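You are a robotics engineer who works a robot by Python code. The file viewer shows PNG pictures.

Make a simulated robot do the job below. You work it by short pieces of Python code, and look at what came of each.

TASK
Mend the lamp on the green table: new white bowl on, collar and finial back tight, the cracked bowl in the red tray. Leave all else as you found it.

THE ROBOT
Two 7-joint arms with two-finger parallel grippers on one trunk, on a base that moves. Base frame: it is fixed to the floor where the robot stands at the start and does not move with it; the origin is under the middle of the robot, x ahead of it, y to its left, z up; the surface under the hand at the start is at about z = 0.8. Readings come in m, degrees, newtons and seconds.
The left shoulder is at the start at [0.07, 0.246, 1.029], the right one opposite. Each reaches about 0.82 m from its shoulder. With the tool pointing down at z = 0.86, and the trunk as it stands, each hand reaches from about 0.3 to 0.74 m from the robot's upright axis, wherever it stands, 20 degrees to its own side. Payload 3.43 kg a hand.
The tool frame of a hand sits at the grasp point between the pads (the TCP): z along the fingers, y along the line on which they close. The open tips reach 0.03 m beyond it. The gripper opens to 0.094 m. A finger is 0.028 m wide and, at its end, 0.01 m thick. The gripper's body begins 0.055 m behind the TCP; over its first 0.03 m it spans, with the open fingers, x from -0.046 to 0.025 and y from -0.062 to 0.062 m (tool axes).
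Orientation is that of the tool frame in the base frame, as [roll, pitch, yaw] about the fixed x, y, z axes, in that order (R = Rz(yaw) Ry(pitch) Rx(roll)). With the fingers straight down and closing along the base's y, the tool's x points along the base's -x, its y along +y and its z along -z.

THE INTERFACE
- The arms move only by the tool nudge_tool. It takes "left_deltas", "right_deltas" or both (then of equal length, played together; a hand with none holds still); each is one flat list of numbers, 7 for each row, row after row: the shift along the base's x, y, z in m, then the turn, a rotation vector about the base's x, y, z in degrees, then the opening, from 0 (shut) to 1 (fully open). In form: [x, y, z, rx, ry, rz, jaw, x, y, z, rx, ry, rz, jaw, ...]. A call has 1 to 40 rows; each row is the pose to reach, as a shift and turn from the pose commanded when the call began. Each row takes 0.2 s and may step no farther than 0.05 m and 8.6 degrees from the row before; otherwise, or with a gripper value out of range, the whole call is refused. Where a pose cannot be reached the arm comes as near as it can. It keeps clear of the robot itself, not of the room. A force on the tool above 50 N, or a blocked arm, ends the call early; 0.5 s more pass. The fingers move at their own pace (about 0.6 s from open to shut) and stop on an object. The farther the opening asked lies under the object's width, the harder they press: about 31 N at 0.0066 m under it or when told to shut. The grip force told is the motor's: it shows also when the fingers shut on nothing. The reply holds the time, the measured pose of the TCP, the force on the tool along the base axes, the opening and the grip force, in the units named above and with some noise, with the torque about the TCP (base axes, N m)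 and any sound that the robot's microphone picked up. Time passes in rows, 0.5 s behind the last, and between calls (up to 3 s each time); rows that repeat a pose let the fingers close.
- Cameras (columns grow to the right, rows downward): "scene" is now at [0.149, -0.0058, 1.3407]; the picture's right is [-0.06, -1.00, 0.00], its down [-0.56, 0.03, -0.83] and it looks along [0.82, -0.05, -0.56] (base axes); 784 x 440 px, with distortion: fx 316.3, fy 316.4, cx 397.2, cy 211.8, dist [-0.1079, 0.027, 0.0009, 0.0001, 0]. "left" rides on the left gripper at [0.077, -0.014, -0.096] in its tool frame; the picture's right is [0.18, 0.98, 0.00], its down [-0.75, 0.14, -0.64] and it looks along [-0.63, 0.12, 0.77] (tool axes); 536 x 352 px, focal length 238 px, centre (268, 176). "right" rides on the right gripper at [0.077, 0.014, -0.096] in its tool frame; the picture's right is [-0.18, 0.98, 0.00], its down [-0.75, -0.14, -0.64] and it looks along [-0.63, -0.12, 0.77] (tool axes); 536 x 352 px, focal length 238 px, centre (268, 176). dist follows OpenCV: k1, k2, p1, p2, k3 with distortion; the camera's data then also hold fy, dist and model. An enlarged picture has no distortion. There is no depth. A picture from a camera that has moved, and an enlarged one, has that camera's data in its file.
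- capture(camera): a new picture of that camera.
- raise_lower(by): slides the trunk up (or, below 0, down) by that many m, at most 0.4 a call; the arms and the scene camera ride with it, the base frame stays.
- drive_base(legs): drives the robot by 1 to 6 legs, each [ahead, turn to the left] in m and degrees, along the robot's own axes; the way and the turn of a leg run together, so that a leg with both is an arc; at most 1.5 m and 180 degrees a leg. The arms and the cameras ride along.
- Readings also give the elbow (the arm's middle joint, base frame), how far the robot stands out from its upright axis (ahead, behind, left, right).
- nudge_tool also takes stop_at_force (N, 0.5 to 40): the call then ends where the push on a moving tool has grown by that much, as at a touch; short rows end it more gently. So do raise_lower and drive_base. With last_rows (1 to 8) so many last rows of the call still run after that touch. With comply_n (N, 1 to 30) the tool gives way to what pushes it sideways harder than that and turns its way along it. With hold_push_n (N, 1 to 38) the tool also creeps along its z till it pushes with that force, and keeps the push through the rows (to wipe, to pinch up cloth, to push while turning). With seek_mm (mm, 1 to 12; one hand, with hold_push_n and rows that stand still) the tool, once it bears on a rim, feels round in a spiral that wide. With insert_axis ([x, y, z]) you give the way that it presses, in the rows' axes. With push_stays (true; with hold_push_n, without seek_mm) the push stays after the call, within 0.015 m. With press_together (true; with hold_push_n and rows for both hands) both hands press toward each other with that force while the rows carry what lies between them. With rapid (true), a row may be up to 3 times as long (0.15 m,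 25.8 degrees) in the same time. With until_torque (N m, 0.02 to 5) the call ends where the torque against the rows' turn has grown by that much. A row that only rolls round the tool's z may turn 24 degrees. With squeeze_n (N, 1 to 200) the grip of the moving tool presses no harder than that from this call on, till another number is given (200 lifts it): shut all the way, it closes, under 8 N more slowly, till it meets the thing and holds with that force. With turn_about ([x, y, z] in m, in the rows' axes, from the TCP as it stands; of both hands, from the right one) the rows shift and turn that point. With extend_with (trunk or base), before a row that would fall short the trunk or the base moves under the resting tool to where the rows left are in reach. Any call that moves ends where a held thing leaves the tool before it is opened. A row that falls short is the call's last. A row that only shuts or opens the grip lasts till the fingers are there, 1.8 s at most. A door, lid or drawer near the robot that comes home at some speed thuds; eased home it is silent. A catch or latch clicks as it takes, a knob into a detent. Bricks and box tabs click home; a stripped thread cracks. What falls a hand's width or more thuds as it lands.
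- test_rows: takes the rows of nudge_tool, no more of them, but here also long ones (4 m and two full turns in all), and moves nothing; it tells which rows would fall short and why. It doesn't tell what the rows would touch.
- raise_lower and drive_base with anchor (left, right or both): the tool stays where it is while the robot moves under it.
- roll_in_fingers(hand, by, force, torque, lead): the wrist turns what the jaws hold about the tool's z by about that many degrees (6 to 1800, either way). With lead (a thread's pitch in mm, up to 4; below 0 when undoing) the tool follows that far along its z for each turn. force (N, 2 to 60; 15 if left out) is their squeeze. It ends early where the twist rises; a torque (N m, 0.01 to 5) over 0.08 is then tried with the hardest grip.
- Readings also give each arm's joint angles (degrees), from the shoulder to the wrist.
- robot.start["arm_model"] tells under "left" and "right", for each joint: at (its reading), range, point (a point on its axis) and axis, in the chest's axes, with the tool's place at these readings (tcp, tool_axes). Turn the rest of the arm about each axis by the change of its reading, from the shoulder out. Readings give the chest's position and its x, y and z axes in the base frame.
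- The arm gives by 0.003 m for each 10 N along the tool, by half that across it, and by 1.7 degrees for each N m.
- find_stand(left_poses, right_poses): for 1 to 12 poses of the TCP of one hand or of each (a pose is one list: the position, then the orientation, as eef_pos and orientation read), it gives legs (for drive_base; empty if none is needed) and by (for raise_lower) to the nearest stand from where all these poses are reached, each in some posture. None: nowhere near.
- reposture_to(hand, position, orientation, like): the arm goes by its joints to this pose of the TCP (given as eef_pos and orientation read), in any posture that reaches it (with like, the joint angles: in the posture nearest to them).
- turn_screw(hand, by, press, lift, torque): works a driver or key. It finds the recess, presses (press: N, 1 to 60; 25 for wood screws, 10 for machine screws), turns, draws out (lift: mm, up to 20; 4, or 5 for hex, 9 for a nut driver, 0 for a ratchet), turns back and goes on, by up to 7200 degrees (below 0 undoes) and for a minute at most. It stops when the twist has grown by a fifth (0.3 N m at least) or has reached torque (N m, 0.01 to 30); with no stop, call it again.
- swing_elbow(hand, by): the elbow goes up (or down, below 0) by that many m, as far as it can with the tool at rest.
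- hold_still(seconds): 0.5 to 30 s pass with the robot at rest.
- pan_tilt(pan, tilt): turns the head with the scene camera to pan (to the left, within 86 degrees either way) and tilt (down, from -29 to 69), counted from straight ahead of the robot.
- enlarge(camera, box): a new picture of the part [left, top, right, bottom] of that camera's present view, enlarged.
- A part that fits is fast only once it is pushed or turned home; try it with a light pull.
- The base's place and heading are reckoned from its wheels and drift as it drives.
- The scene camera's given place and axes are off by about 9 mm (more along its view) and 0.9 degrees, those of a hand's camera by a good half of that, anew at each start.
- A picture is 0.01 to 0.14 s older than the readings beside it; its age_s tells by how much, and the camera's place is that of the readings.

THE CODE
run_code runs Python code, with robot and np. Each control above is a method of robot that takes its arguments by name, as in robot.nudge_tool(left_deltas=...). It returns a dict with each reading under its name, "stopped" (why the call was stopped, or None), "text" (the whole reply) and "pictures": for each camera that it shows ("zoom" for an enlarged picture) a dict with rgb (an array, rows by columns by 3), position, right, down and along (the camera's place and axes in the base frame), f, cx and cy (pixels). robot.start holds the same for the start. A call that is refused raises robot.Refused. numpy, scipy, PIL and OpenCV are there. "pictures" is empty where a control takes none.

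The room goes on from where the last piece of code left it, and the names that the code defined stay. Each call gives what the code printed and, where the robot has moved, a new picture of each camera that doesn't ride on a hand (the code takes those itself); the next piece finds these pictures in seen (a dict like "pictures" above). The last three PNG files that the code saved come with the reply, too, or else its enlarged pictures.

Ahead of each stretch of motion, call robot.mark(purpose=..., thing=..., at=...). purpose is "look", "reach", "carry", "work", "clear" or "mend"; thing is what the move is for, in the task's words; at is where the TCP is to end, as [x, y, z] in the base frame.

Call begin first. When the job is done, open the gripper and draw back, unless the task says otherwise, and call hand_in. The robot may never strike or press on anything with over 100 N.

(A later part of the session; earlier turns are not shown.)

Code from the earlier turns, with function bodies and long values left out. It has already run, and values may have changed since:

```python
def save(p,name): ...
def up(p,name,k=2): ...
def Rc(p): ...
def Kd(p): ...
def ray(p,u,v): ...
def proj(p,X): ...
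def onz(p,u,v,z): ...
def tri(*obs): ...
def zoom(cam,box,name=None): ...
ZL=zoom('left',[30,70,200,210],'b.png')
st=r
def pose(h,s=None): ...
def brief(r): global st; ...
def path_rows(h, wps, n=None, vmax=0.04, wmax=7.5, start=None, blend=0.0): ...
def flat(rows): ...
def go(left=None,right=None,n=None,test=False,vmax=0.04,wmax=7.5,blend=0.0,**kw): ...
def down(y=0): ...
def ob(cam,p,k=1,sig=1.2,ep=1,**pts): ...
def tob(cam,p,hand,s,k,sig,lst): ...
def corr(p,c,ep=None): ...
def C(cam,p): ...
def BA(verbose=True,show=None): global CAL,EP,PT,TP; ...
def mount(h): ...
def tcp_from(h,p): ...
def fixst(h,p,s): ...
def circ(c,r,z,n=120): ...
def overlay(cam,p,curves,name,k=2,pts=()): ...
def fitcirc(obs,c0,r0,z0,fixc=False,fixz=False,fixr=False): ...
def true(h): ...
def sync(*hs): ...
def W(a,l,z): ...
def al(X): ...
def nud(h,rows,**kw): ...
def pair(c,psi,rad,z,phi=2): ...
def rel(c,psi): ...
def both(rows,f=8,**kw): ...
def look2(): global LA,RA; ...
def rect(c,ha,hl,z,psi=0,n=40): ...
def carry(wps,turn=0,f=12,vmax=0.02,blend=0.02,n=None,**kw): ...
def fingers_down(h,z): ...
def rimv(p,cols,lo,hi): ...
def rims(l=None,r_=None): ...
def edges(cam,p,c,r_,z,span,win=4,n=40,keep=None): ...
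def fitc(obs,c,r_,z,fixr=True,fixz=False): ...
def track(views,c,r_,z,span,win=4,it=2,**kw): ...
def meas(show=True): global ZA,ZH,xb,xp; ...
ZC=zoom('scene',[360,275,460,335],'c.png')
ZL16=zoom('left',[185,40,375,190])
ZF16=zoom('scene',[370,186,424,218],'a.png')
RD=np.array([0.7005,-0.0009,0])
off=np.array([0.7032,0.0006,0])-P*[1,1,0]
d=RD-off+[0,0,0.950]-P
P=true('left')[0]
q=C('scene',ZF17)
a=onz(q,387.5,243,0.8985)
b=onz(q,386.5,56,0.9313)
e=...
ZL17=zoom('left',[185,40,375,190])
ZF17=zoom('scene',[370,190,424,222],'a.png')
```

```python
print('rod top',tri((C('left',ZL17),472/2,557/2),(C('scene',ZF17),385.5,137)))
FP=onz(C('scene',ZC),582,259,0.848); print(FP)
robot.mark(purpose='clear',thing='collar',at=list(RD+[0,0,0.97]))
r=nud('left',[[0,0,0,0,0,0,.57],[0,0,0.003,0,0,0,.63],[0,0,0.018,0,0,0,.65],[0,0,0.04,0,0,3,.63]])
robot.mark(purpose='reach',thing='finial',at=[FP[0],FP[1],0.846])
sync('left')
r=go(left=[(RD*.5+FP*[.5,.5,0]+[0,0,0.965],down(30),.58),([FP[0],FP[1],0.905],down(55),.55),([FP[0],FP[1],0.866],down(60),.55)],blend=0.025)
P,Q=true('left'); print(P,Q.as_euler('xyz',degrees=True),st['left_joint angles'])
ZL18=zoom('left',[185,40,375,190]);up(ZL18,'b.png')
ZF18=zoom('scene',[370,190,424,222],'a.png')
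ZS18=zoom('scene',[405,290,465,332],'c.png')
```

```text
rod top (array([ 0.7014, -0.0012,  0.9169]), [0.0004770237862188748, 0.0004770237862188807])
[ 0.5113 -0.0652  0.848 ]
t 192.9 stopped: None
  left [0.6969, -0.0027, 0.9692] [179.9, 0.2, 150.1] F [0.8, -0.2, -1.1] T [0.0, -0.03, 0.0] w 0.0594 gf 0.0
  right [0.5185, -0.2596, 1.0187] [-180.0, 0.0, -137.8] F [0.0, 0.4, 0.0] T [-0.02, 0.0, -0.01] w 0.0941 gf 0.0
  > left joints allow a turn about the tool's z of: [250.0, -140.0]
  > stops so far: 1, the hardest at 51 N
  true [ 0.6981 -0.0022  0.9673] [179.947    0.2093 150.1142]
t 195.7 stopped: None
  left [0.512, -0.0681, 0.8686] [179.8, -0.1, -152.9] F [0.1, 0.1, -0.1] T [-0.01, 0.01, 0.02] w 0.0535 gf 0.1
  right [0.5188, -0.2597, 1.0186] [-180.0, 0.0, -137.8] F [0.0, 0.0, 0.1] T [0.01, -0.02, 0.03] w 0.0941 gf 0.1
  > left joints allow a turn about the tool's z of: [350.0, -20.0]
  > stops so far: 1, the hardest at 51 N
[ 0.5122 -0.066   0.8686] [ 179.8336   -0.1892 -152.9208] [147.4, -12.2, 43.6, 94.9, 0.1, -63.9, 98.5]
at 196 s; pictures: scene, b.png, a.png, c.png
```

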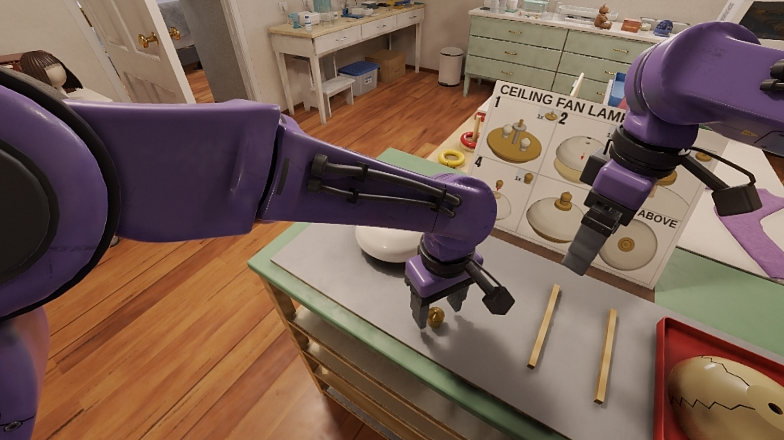

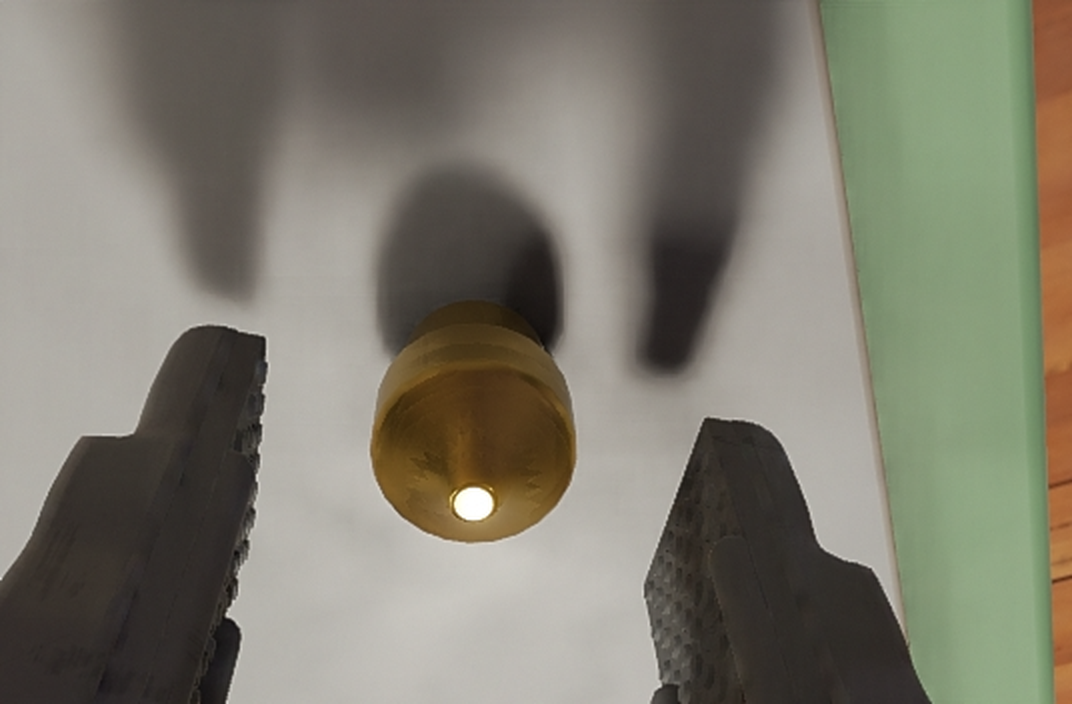

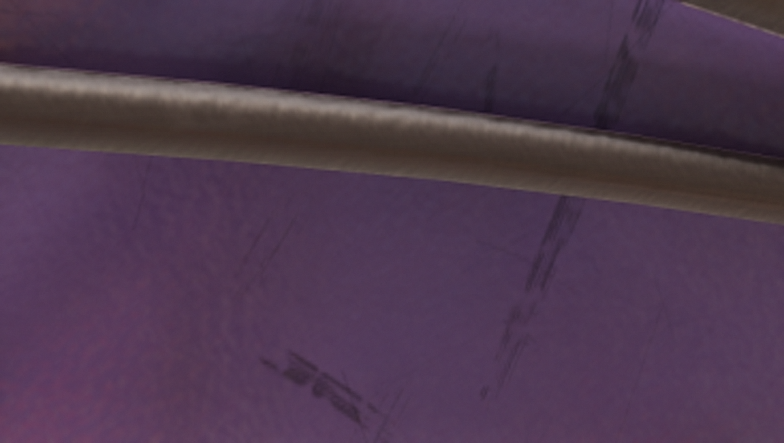

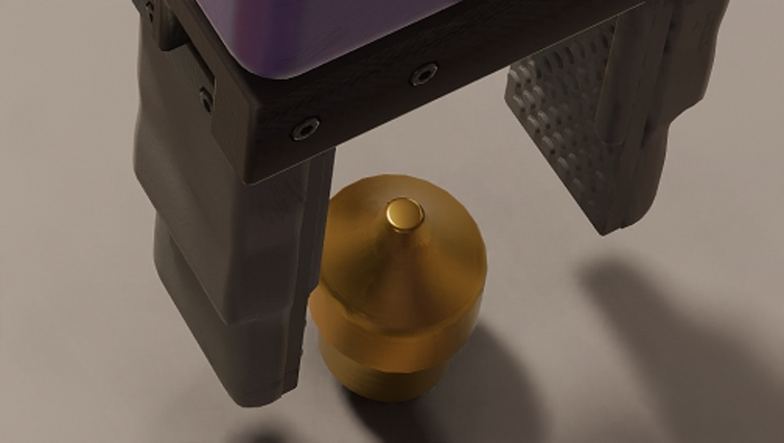

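```python
a=tri((C('left',ZL18),473/2,503/2),(C('scene',ZS18),405,214)); b=onz(C('left',ZL18),473/2,503/2,0.8477); print(a,b)
d=np.array([b[0],b[1],0.8455])-P; print(d)
r=nud('left',[[*(d*.25),0,0,0,.53],[*(d*.6),0,0,0,.50],[*(d*.9),0,0,0,.46],[*d,0,0,0,.40]])
ZL19=zoom('left',[185,40,375,190]);up(ZL19,'b.png')
ZS19=zoom('scene',[405,290,465,332],'c.png')
```

```text
(array([ 0.5121, -0.0656,  0.8473]), [0.0004333052708317488, 0.0004333052708314307]) [ 0.5124 -0.0657  0.8477]
[ 0.0002  0.0003 -0.0231]
t 196.9 stopped: None
  left [0.5122, -0.0654, 0.8445] [179.7, -0.2, -152.9] F [0.5, -0.7, -0.1] T [-0.01, 0.03, 0.04] w 0.0372 gf 0.1
  right [0.5188, -0.2596, 1.0186] [-180.0, 0.0, -137.8] F [0.2, 0.0, -0.8] T [0.0, 0.01, 0.02] w 0.0941 gf 0.0
  > left joints allow a turn about the tool's z of: [350.0, 0.0]
  > stops so far: 1, the hardest at 51 N
  true [ 0.5131 -0.0643  0.8439] [ 179.79     -0.0892 -152.9804]
at 197 s; pictures: scene, b.png, c.png
```

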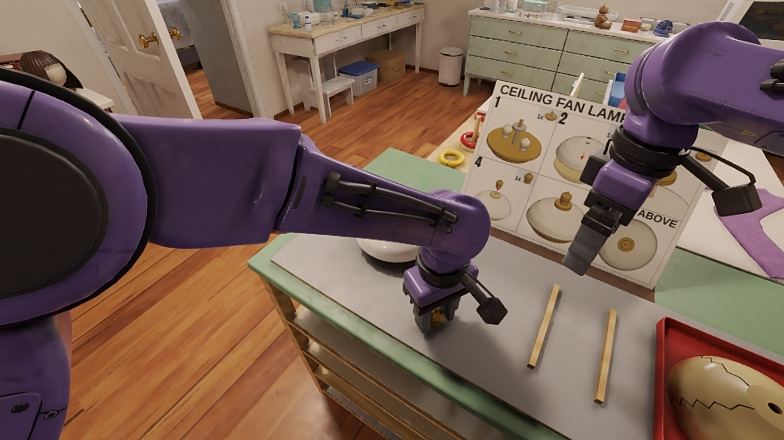

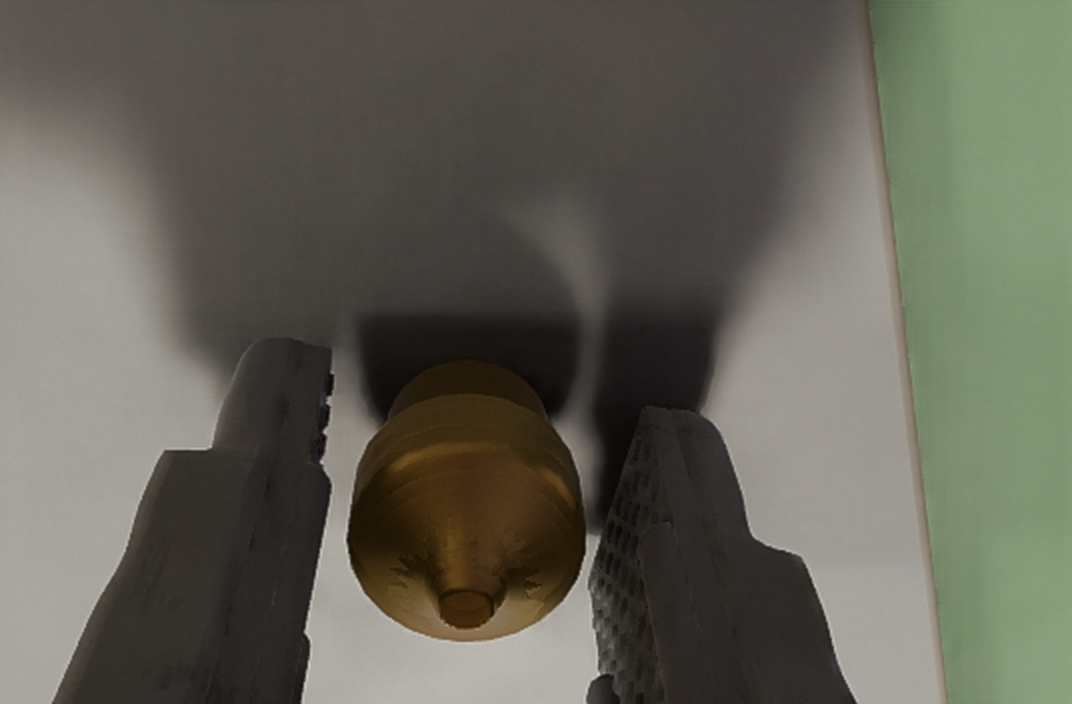

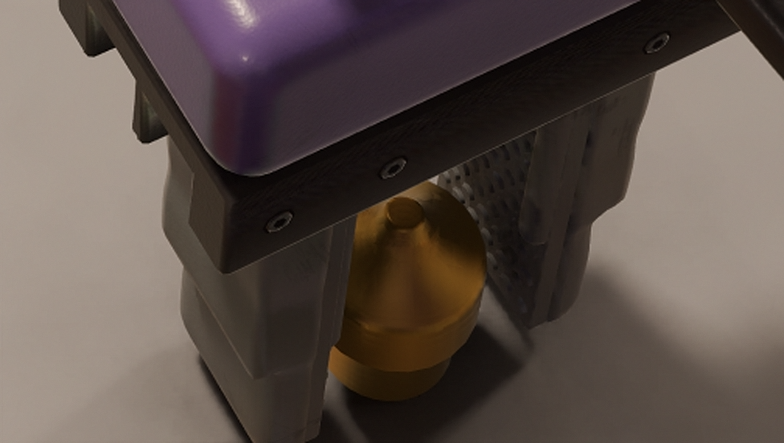

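```python
P,Q=true('left'); b=onz(C('left',ZL19),233,303.5,0.8475); print(Q.inv().apply(b-P))
d=Q.apply([0.0012,0,0])
r=nud('left',[[*d,0,0,0,.36],[*d,0,0,0,0]])
ZL20=zoom('left',[185,40,375,190]);up(ZL20,'c.png'); Pg=true('left')[0]
if not r['stopped'] and r['left_gripper_width']>0.02:
    RD=np.array([0.7006,-0.0010,0])
    robot.mark(purpose='carry',thing='finial',at=list(RD+[0,0,0.952]))
    sync('left');P=pose('left')[0]
    r=go(left=[(P+[0.005,0,0.06],None,0),(P*[.5,.5,0]+RD*.5+[0,0,0.972],None,0),(RD+[0,0,0.972],down(60),0),(RD+[0,0,0.961],down(60),0)],blend=0.015,vmax=0.03)
    P,Q=true('left'); print(P,Q.as_euler('xyz',degrees=True),st['left_joint angles'])
ZL21=zoom('left',[185,40,375,190]);up(ZL21,'b.png')
ZF21=zoom('scene',[366,180,428,218],'a.png')
```

```text
[ 0.0016 -0.0009 -0.0036]
t 197.6 stopped: None
  left [0.5119, -0.0651, 0.8447] [179.7, -0.1, -152.9] F [0.7, 0.6, -0.5] T [-0.02, -0.01, -0.01] w 0.0264 gf 31.0
  right [0.5188, -0.2596, 1.0186] [-180.0, 0.0, -137.8] F [-0.5, -0.4, 1.2] T [0.0, -0.01, 0.04] w 0.0941 gf 0.0
  > left joints allow a turn about the tool's z of: [350.0, 0.0]
  > stops so far: 1, the hardest at 51 N
  true [ 0.5115 -0.0645  0.8438] [ 179.8386   -0.2131 -152.8044]
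t 200.8 stopped: None
  left [0.7007, -0.0017, 0.9621] [179.9, 0.0, -153.0] F [-0.6, 0.5, -0.8] T [0.0, 0.0, -0.03] w 0.0264 gf 31.4
  right [0.5189, -0.2596, 1.0186] [-180.0, 0.0, -137.8] F [-0.2, 0.7, 0.6] T [-0.03, 0.03, -0.04] w 0.0941 gf 0.1
  > left joints allow a turn about the tool's z of: [290.0, -80.0]
  > stops so far: 1, the hardest at 51 N
[0.7023 0.     0.9621] [ 179.9977   -0.0095 -152.9634] [125.0, -11.7, 34.3, 41.8, 10.8, -103.5, 91.5]
at 201 s; pictures: scene, c.png, b.png, a.png
```

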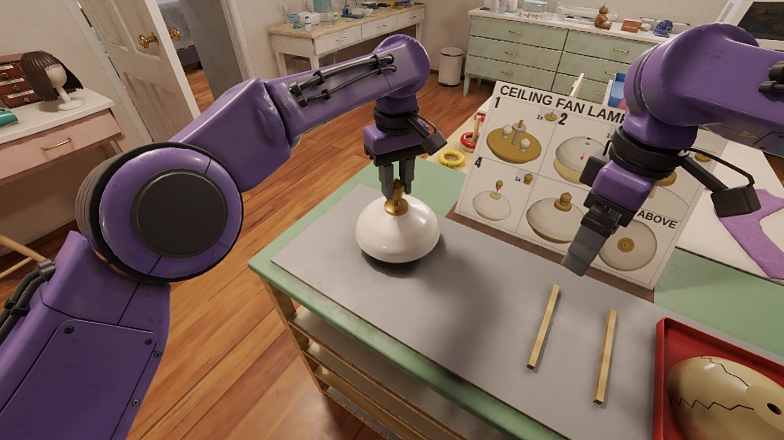

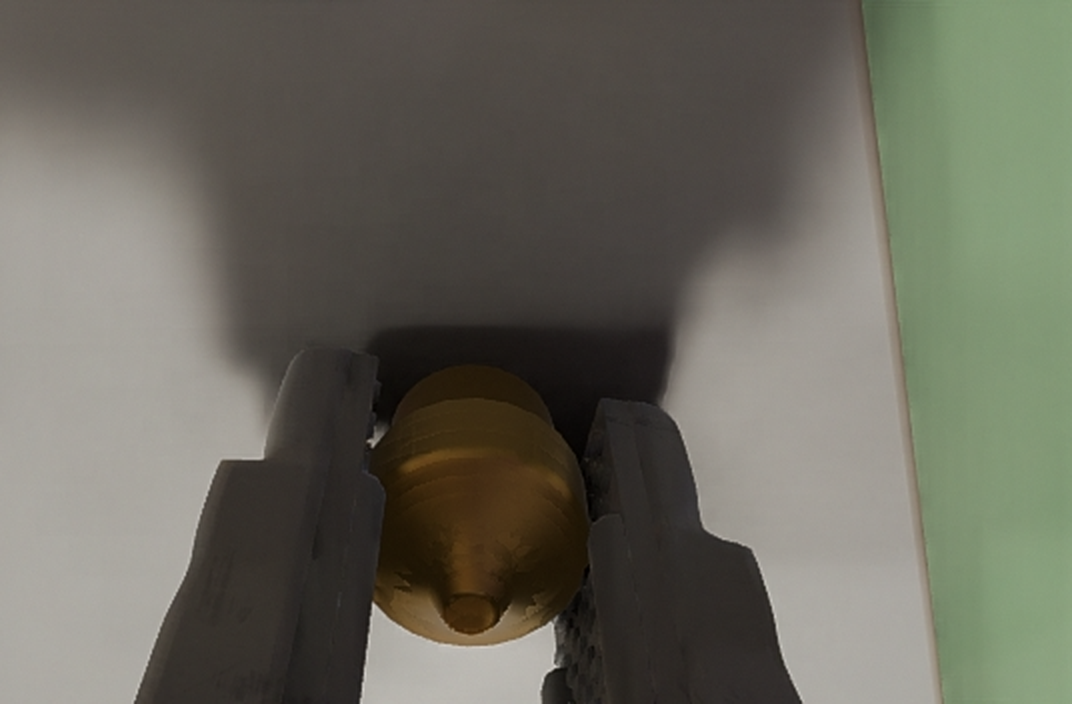

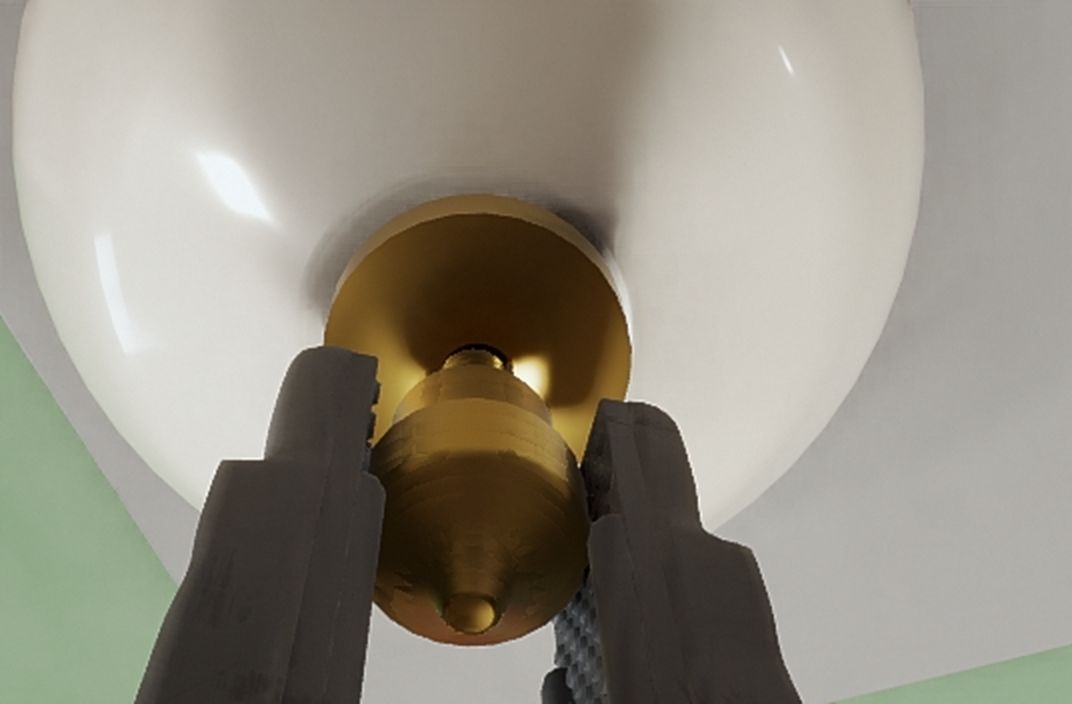

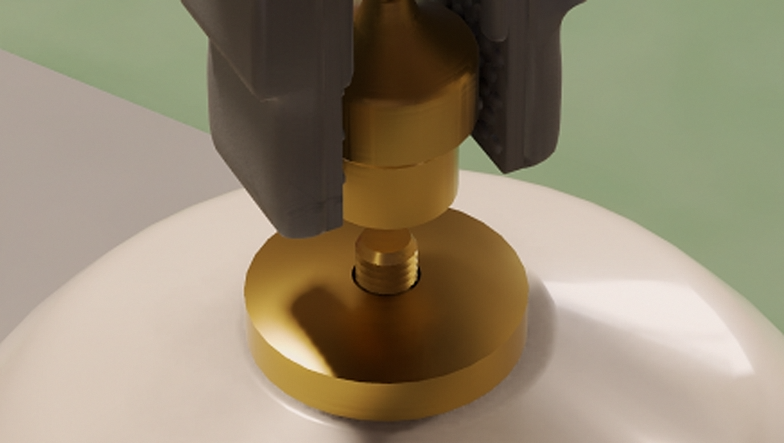

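```python
q=C('scene',ZF21)
xn,e=fitcirc([('scene',ZF21,1,[(392,229),(350,221),(440,216),(458,188)]),('left',ZL21,2,[(472,364),(425,379),(520,380)])],RD,.0103,.925,fixr=True);print('neck',xn,e)
xc,e=fitcirc([('scene',ZF21,1,[(386,382),(244,292),(528,292),(290,358),(480,360)]),('left',ZL21,2,[(480,213),(324,345),(632,350),(385,243),(575,245)])],RD,.023,.907);print('collar',xc,e)
xh,e=fitcirc([('scene',ZF21,1,[(386,295),(352,274),(421,274)]),('left',ZL21,2,[(478,344),(443,365),(513,366)])],RD,.0056,.909,fixr=True);print('collar hole',xh,e)
print('rod top',onz(q,385.5,235,0.9172))
print('neck, scene only',fitcirc([('scene',ZF21,1,[(392,229),(350,221),(440,216),(458,188)])],RD,.0103,P[2]-0.0365,fixz=True,fixr=True))
print('neck, left only',fitcirc([('left',ZL21,2,[(472,364),(425,379),(520,380)])],RD,.0103,P[2]-0.0365,fixz=True,fixr=True))
ZF22=zoom('scene',[380,190,414,212]); up(ZF22,'a.png')
```

```text
neck [ 0.7016 -0.0014  0.0103  0.9264] 0.00031858002278100197
collar [ 0.7008 -0.0006  0.0229  0.9063] 0.00024474040671897715
collar hole [ 0.7009 -0.0005  0.0056  0.9095] 0.00029127623879198036
rod top [ 0.7009 -0.0007  0.9172]
neck, scene only (array([ 0.7025, -0.0018,  0.0103,  0.9256]), 0.0001304968642883359)
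neck, left only (array([ 0.7018, -0.0006,  0.0103,  0.9256]), 2.030438740902194e-05)
at 201 s; pictures: a.png
```

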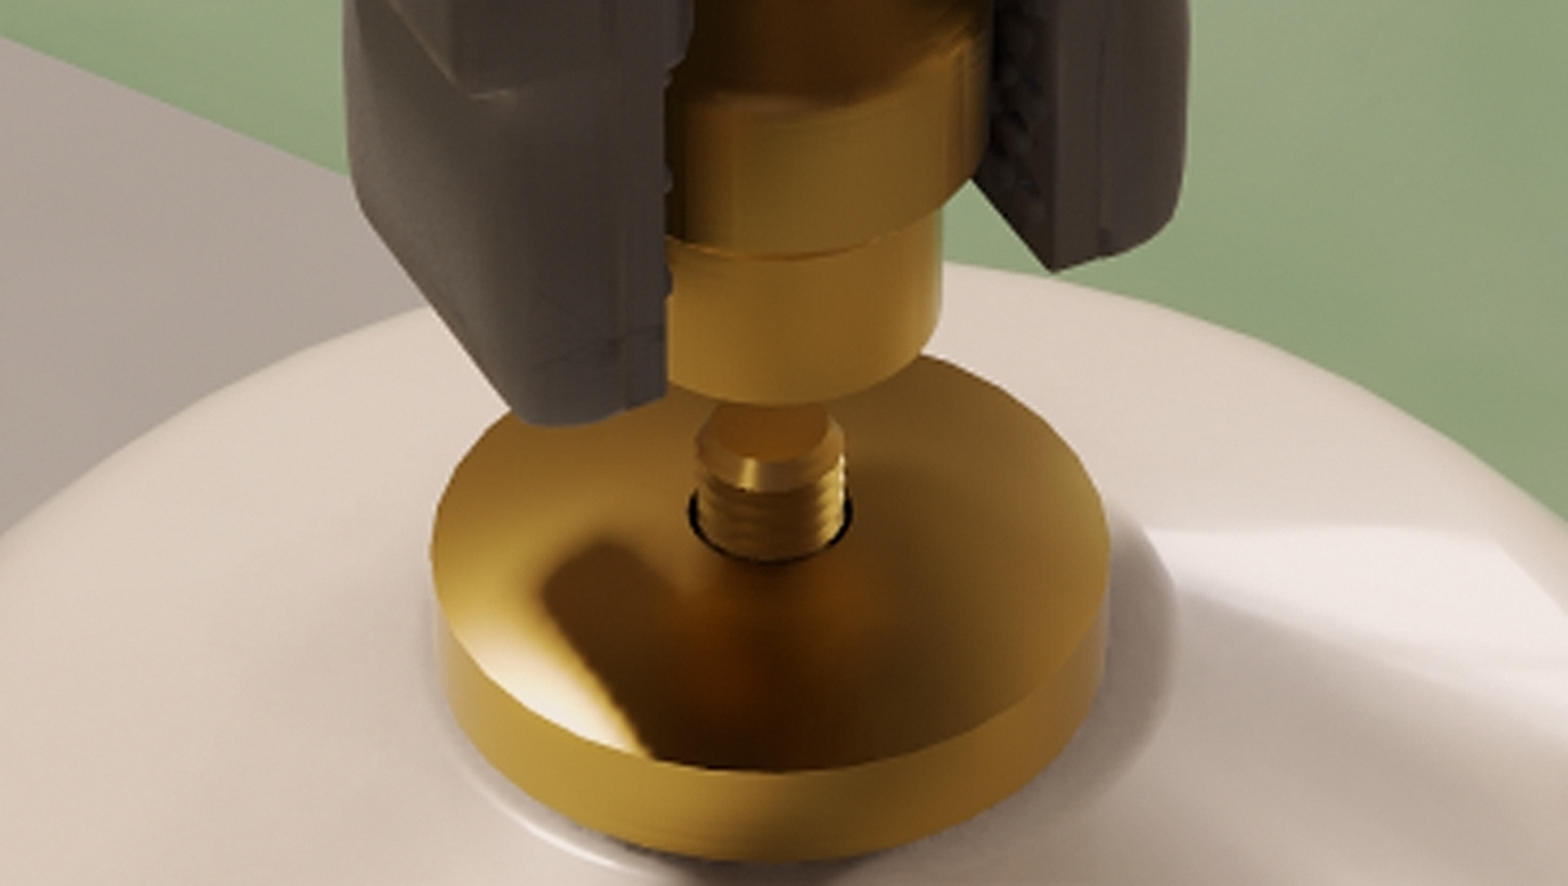

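```python
r=nud('left',[[-0.0007,0.0009,-0.0015*k,0,0,0,0] for k in range(1,12)],stop_at_force=4)
def finpos(show=True):
    global ZL,ZFf
    ZL=zoom('left',[185,40,375,190]);up(ZL,'b.png')
    ZFf=zoom('scene',[366,180,428,218]); up(ZFf,'a.png')
finpos()
```

```text
t 202.9 stopped: stopped in row 8 (left hand): the force on the tool changed by as much as was asked; the commanded pose now lies on the row's line, as far along as the tool got
  left [0.7006, -0.0013, 0.9514] [179.7, 0.0, -152.9] F [0.0, 0.0, -0.5] T [0.01, -0.03, -0.02] w 0.0264 gf 30.7
  right [0.5184, -0.2597, 1.0193] [179.9, -0.1, -137.8] F [-0.2, 0.5, 0.4] T [-0.01, 0.02, 0.02] w 0.0941 gf 0.1
  > left joints allow a turn about the tool's z of: [310.0, -90.0]
  > stops so far: 1, the hardest at 51 N
  > stopped in row 8 (left hand): the force on the tool changed by as much as was asked; the commanded pose now lies on the row's line, as far along as the tool got
  true [ 0.7025 -0.0004  0.9507] [ 179.9587   -0.0368 -152.9035]
at 203 s; pictures: scene, b.png, a.png
```

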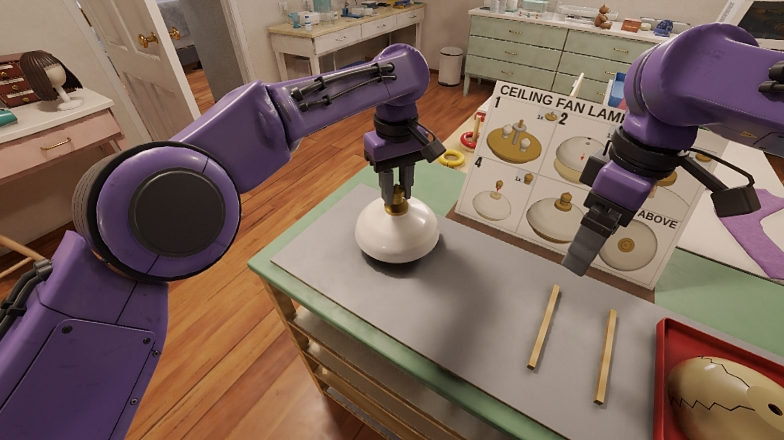

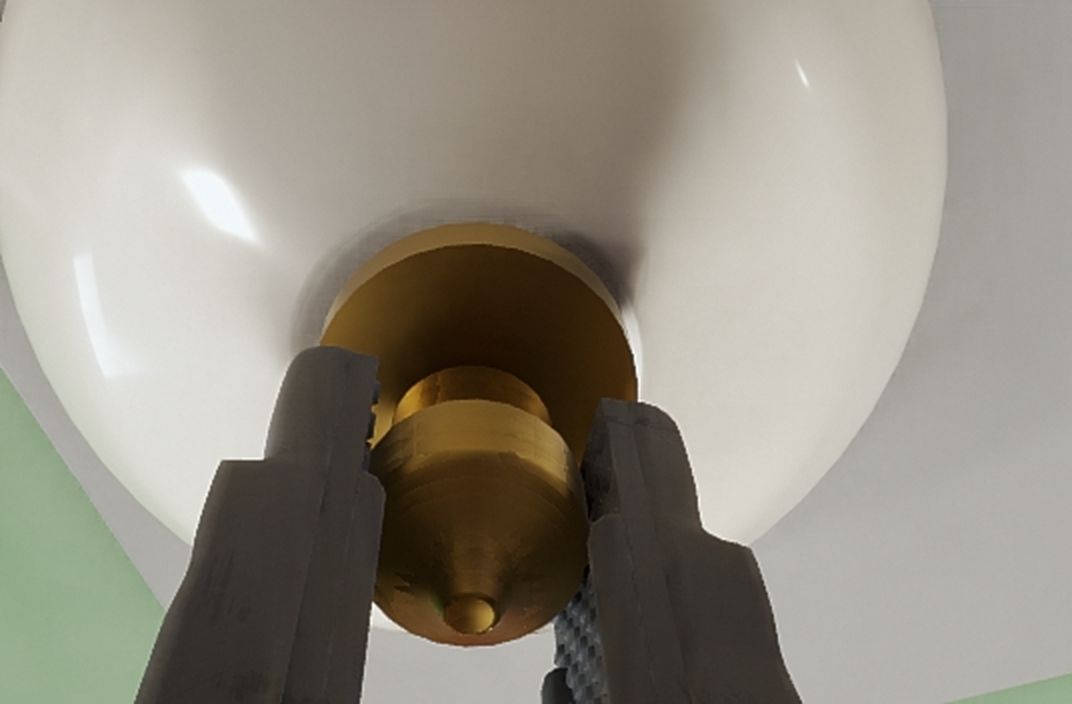

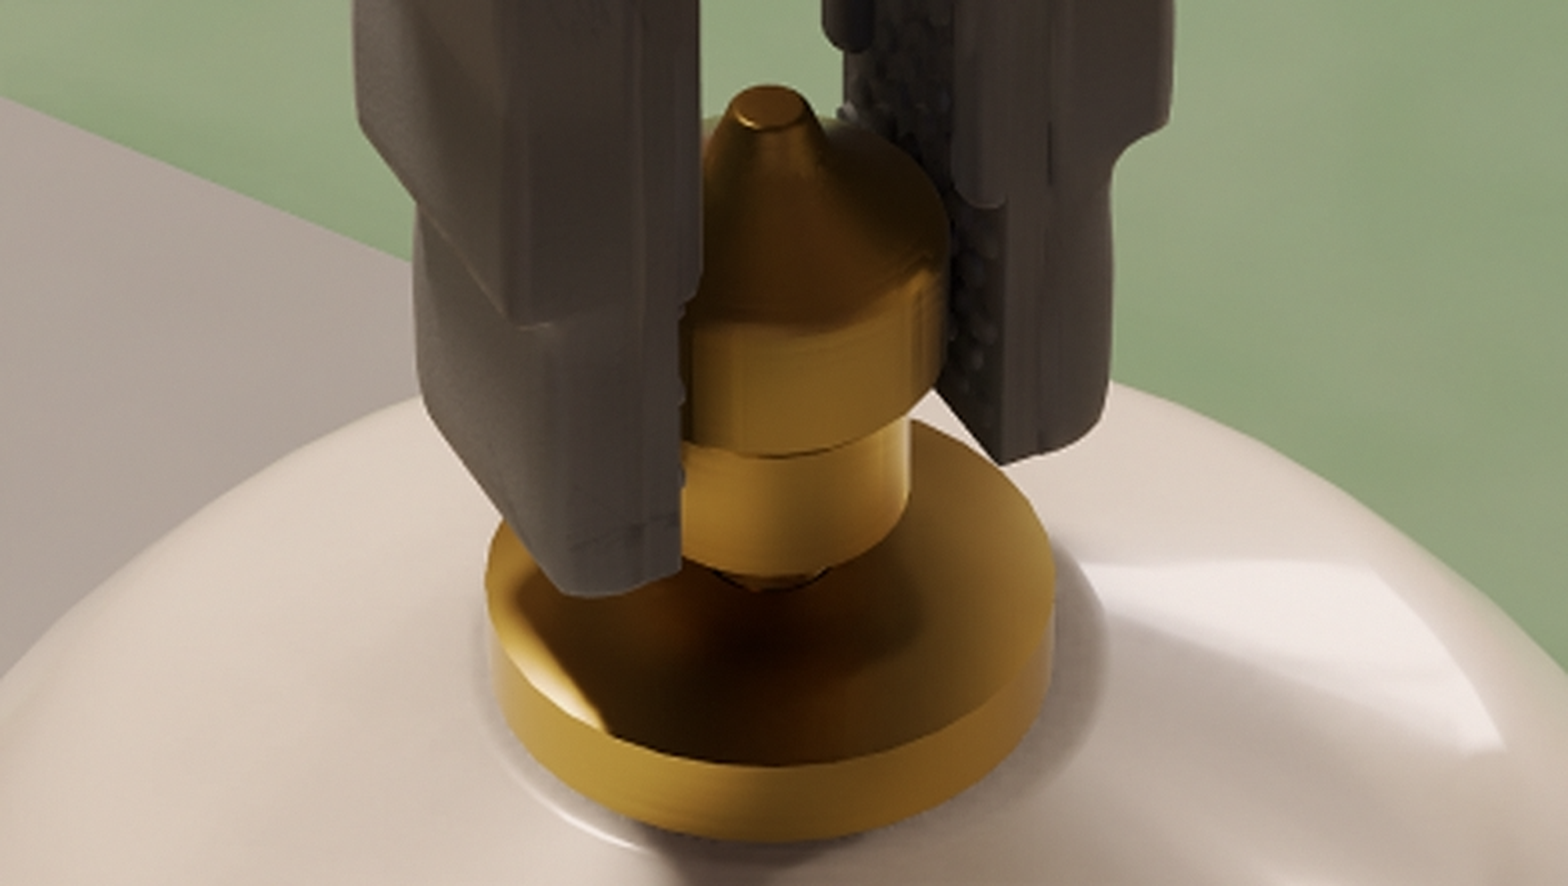

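```python
ZFa=ZFf
print('tip',tri((C('scene',ZFf),770/2,107/2),(C('left',ZL),469/2,615/2)))
robot.mark(purpose='work',thing='finial',at=list(RD+[0,0,0.945]))
angs=np.cumsum([3,6,9]+[13]*16+[9,5])
r=nud('left',[[0,0,0,0,0,-a,0] for a in angs],hold_push_n=4,until_torque=0.2)
print(st['left_joint angles'])
finpos()
```

```text
tip (array([ 0.703 , -0.0005,  0.9523]), [0.00039541278429651016, 0.00039541278429661614])
t 207.6 stopped: None
  left [0.6983, -0.0009, 0.9501] [-179.9, 0.0, -33.0] F [-0.3, -0.1, 2.4] T [-0.03, 0.02, 0.03] w 0.0264 gf 31.1
  right [0.5183, -0.2593, 1.0185] [-180.0, 0.0, -137.8] F [0.3, 0.2, 0.1] T [0.01, -0.01, -0.03] w 0.0941 gf 0.1
  > left joints allow a turn about the tool's z of: [70.0, -300.0]
  > stops so far: 1, the hardest at 51 N
  true [ 0.6988 -0.      0.9483] [-179.792    -0.1315  -32.8463]
[111.3, -0.7, 72.9, 44.8, -25.3, -114.6, -131.2]
at 208 s; pictures: scene, b.png, a.png
```

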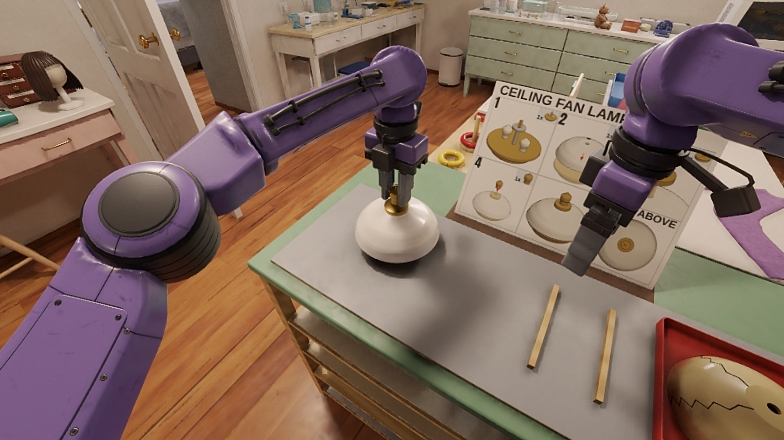

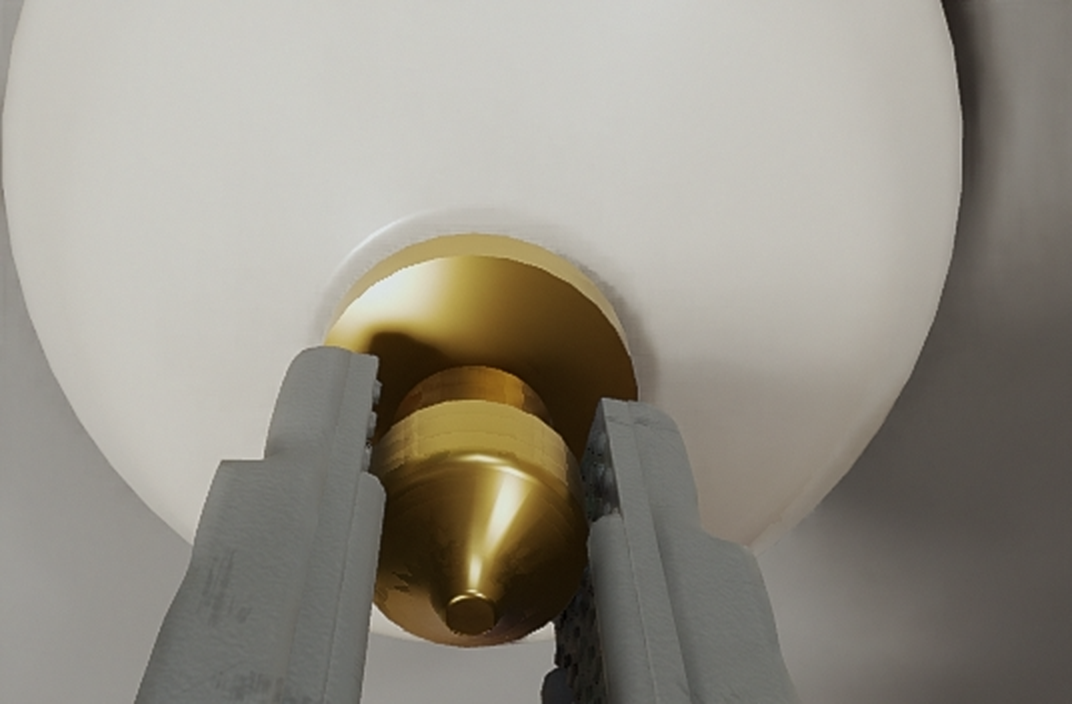

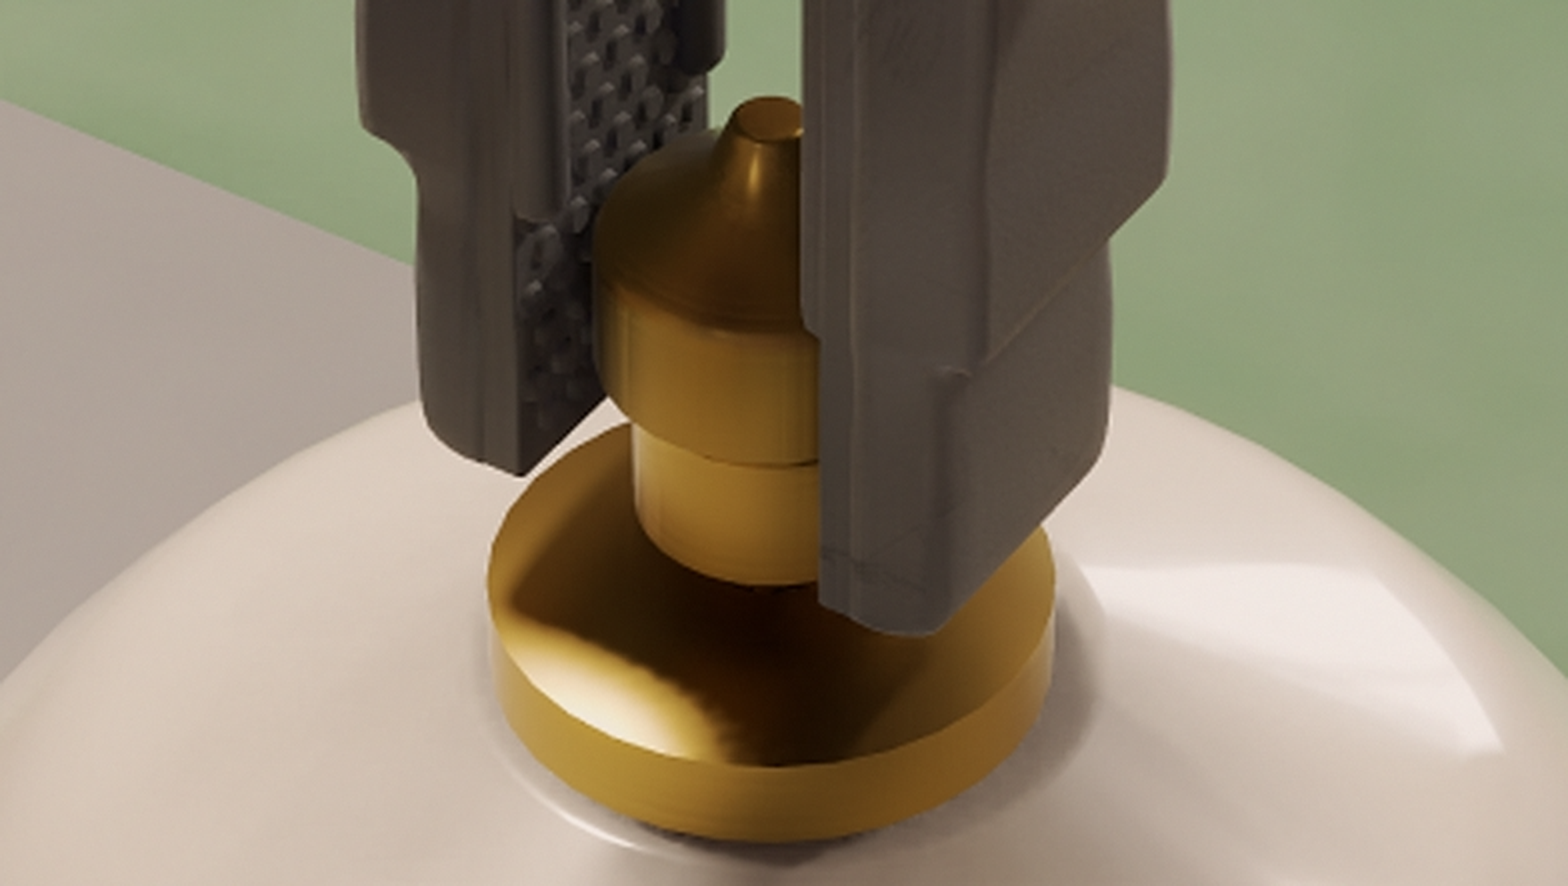

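```python
r=robot.roll_in_fingers(hand='left',by=1800,force=25,lead=1.5); brief(r)
P,Q=true('left'); print(P,Q.as_euler('xyz',degrees=True),st['left_joint angles'])
finpos()
```

```text
t 266.6 stopped: it turns too hard, or the strokes slip, at about 0.35 N m
  left [0.7013, -0.0027, 0.9446] [180.0, -0.4, 100.6] F [0.6, -0.5, 0.7] T [0.01, -0.01, -0.02] w 0.0414 gf 0.1
  right [0.5186, -0.2595, 1.0183] [179.9, 0.0, -137.8] F [0.5, 0.4, -0.1] T [0.01, 0.01, -0.01] w 0.0941 gf 0.0
  > left_mean force: [-0.05, 0.15, 0.3]
  > right_mean force: [0.04, 0.13, -0.21]
  > stops so far: 1, the hardest at 51 N
  > fingers rolled: 1246.0
  > strokes: 10
  > stopped: it turns too hard, or the strokes slip, at about 0.35 N m
[ 0.7019 -0.0028  0.9439] [-179.9722   -0.396   100.6453] [123.2, -9.9, 38.6, 44.0, 4.3, -101.5, -13.6]
at 267 s; pictures: scene, b.png, a.png
```

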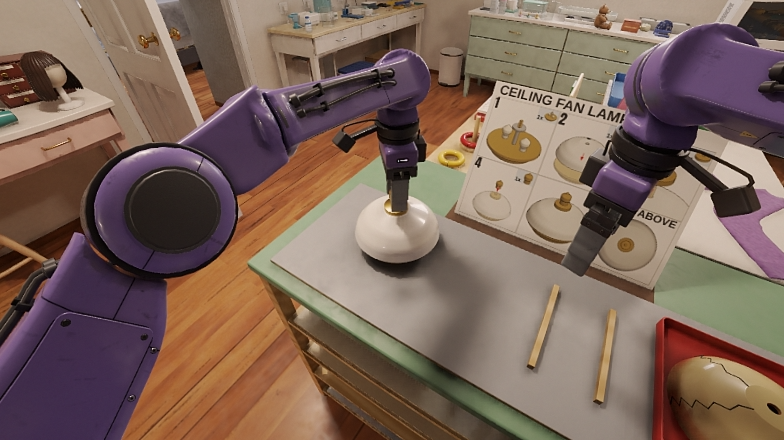

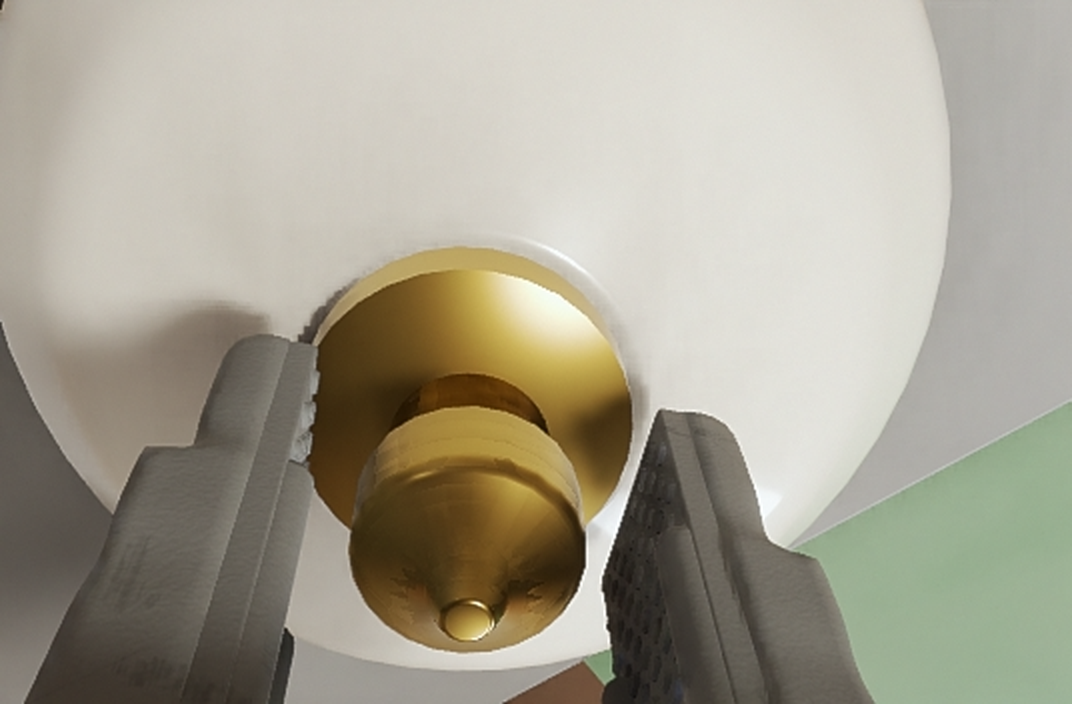

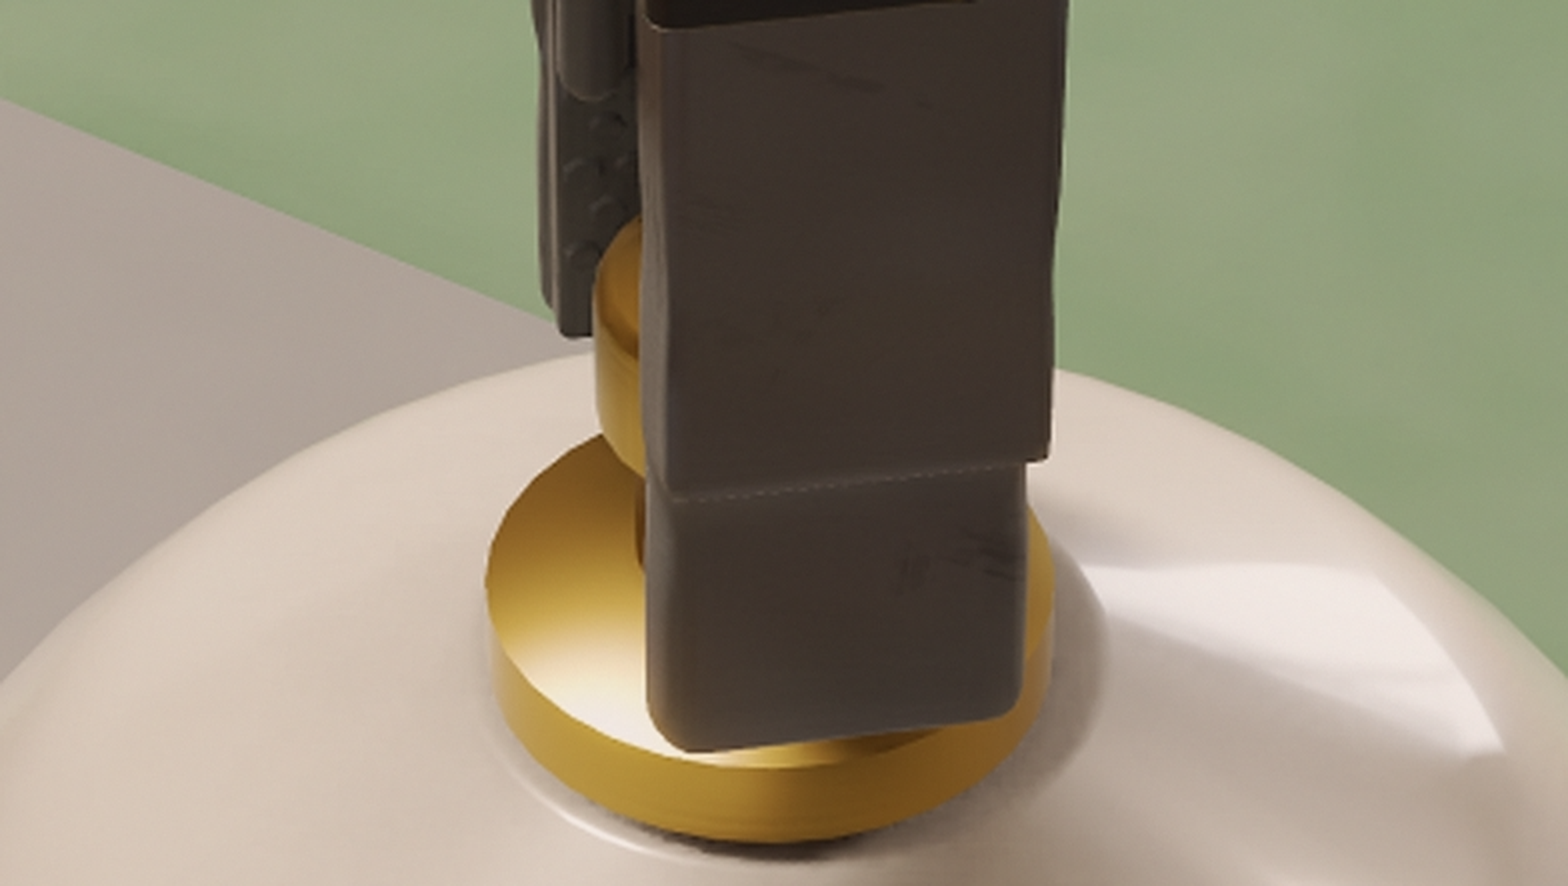

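```python
r=nud('left',[[0,0,0,0,0,0,0]]+[[0,0,0,0,0,-a,0] for a in (2,4,6,8,10,12,14)],until_torque=0.4,squeeze_n=200)
finpos()
```

```text
t 270.0 stopped: None
  left [0.701, -0.0027, 0.9447] [-180.0, -0.4, 87.7] F [-0.1, 0.6, 0.3] T [0.01, 0.03, 0.36] w 0.0264 gf 30.5
  right [0.5185, -0.2594, 1.0184] [-180.0, 0.0, -137.8] F [0.5, -0.4, 0.1] T [-0.02, 0.01, -0.02] w 0.0941 gf 0.1
  > left joints allow a turn about the tool's z of: [170.0, -140.0]
  > stops so far: 1, the hardest at 51 N
  true [ 0.7003 -0.0009  0.9429] [-179.9538   -0.5683   87.4771]
at 270 s; pictures: scene, b.png, a.png
```

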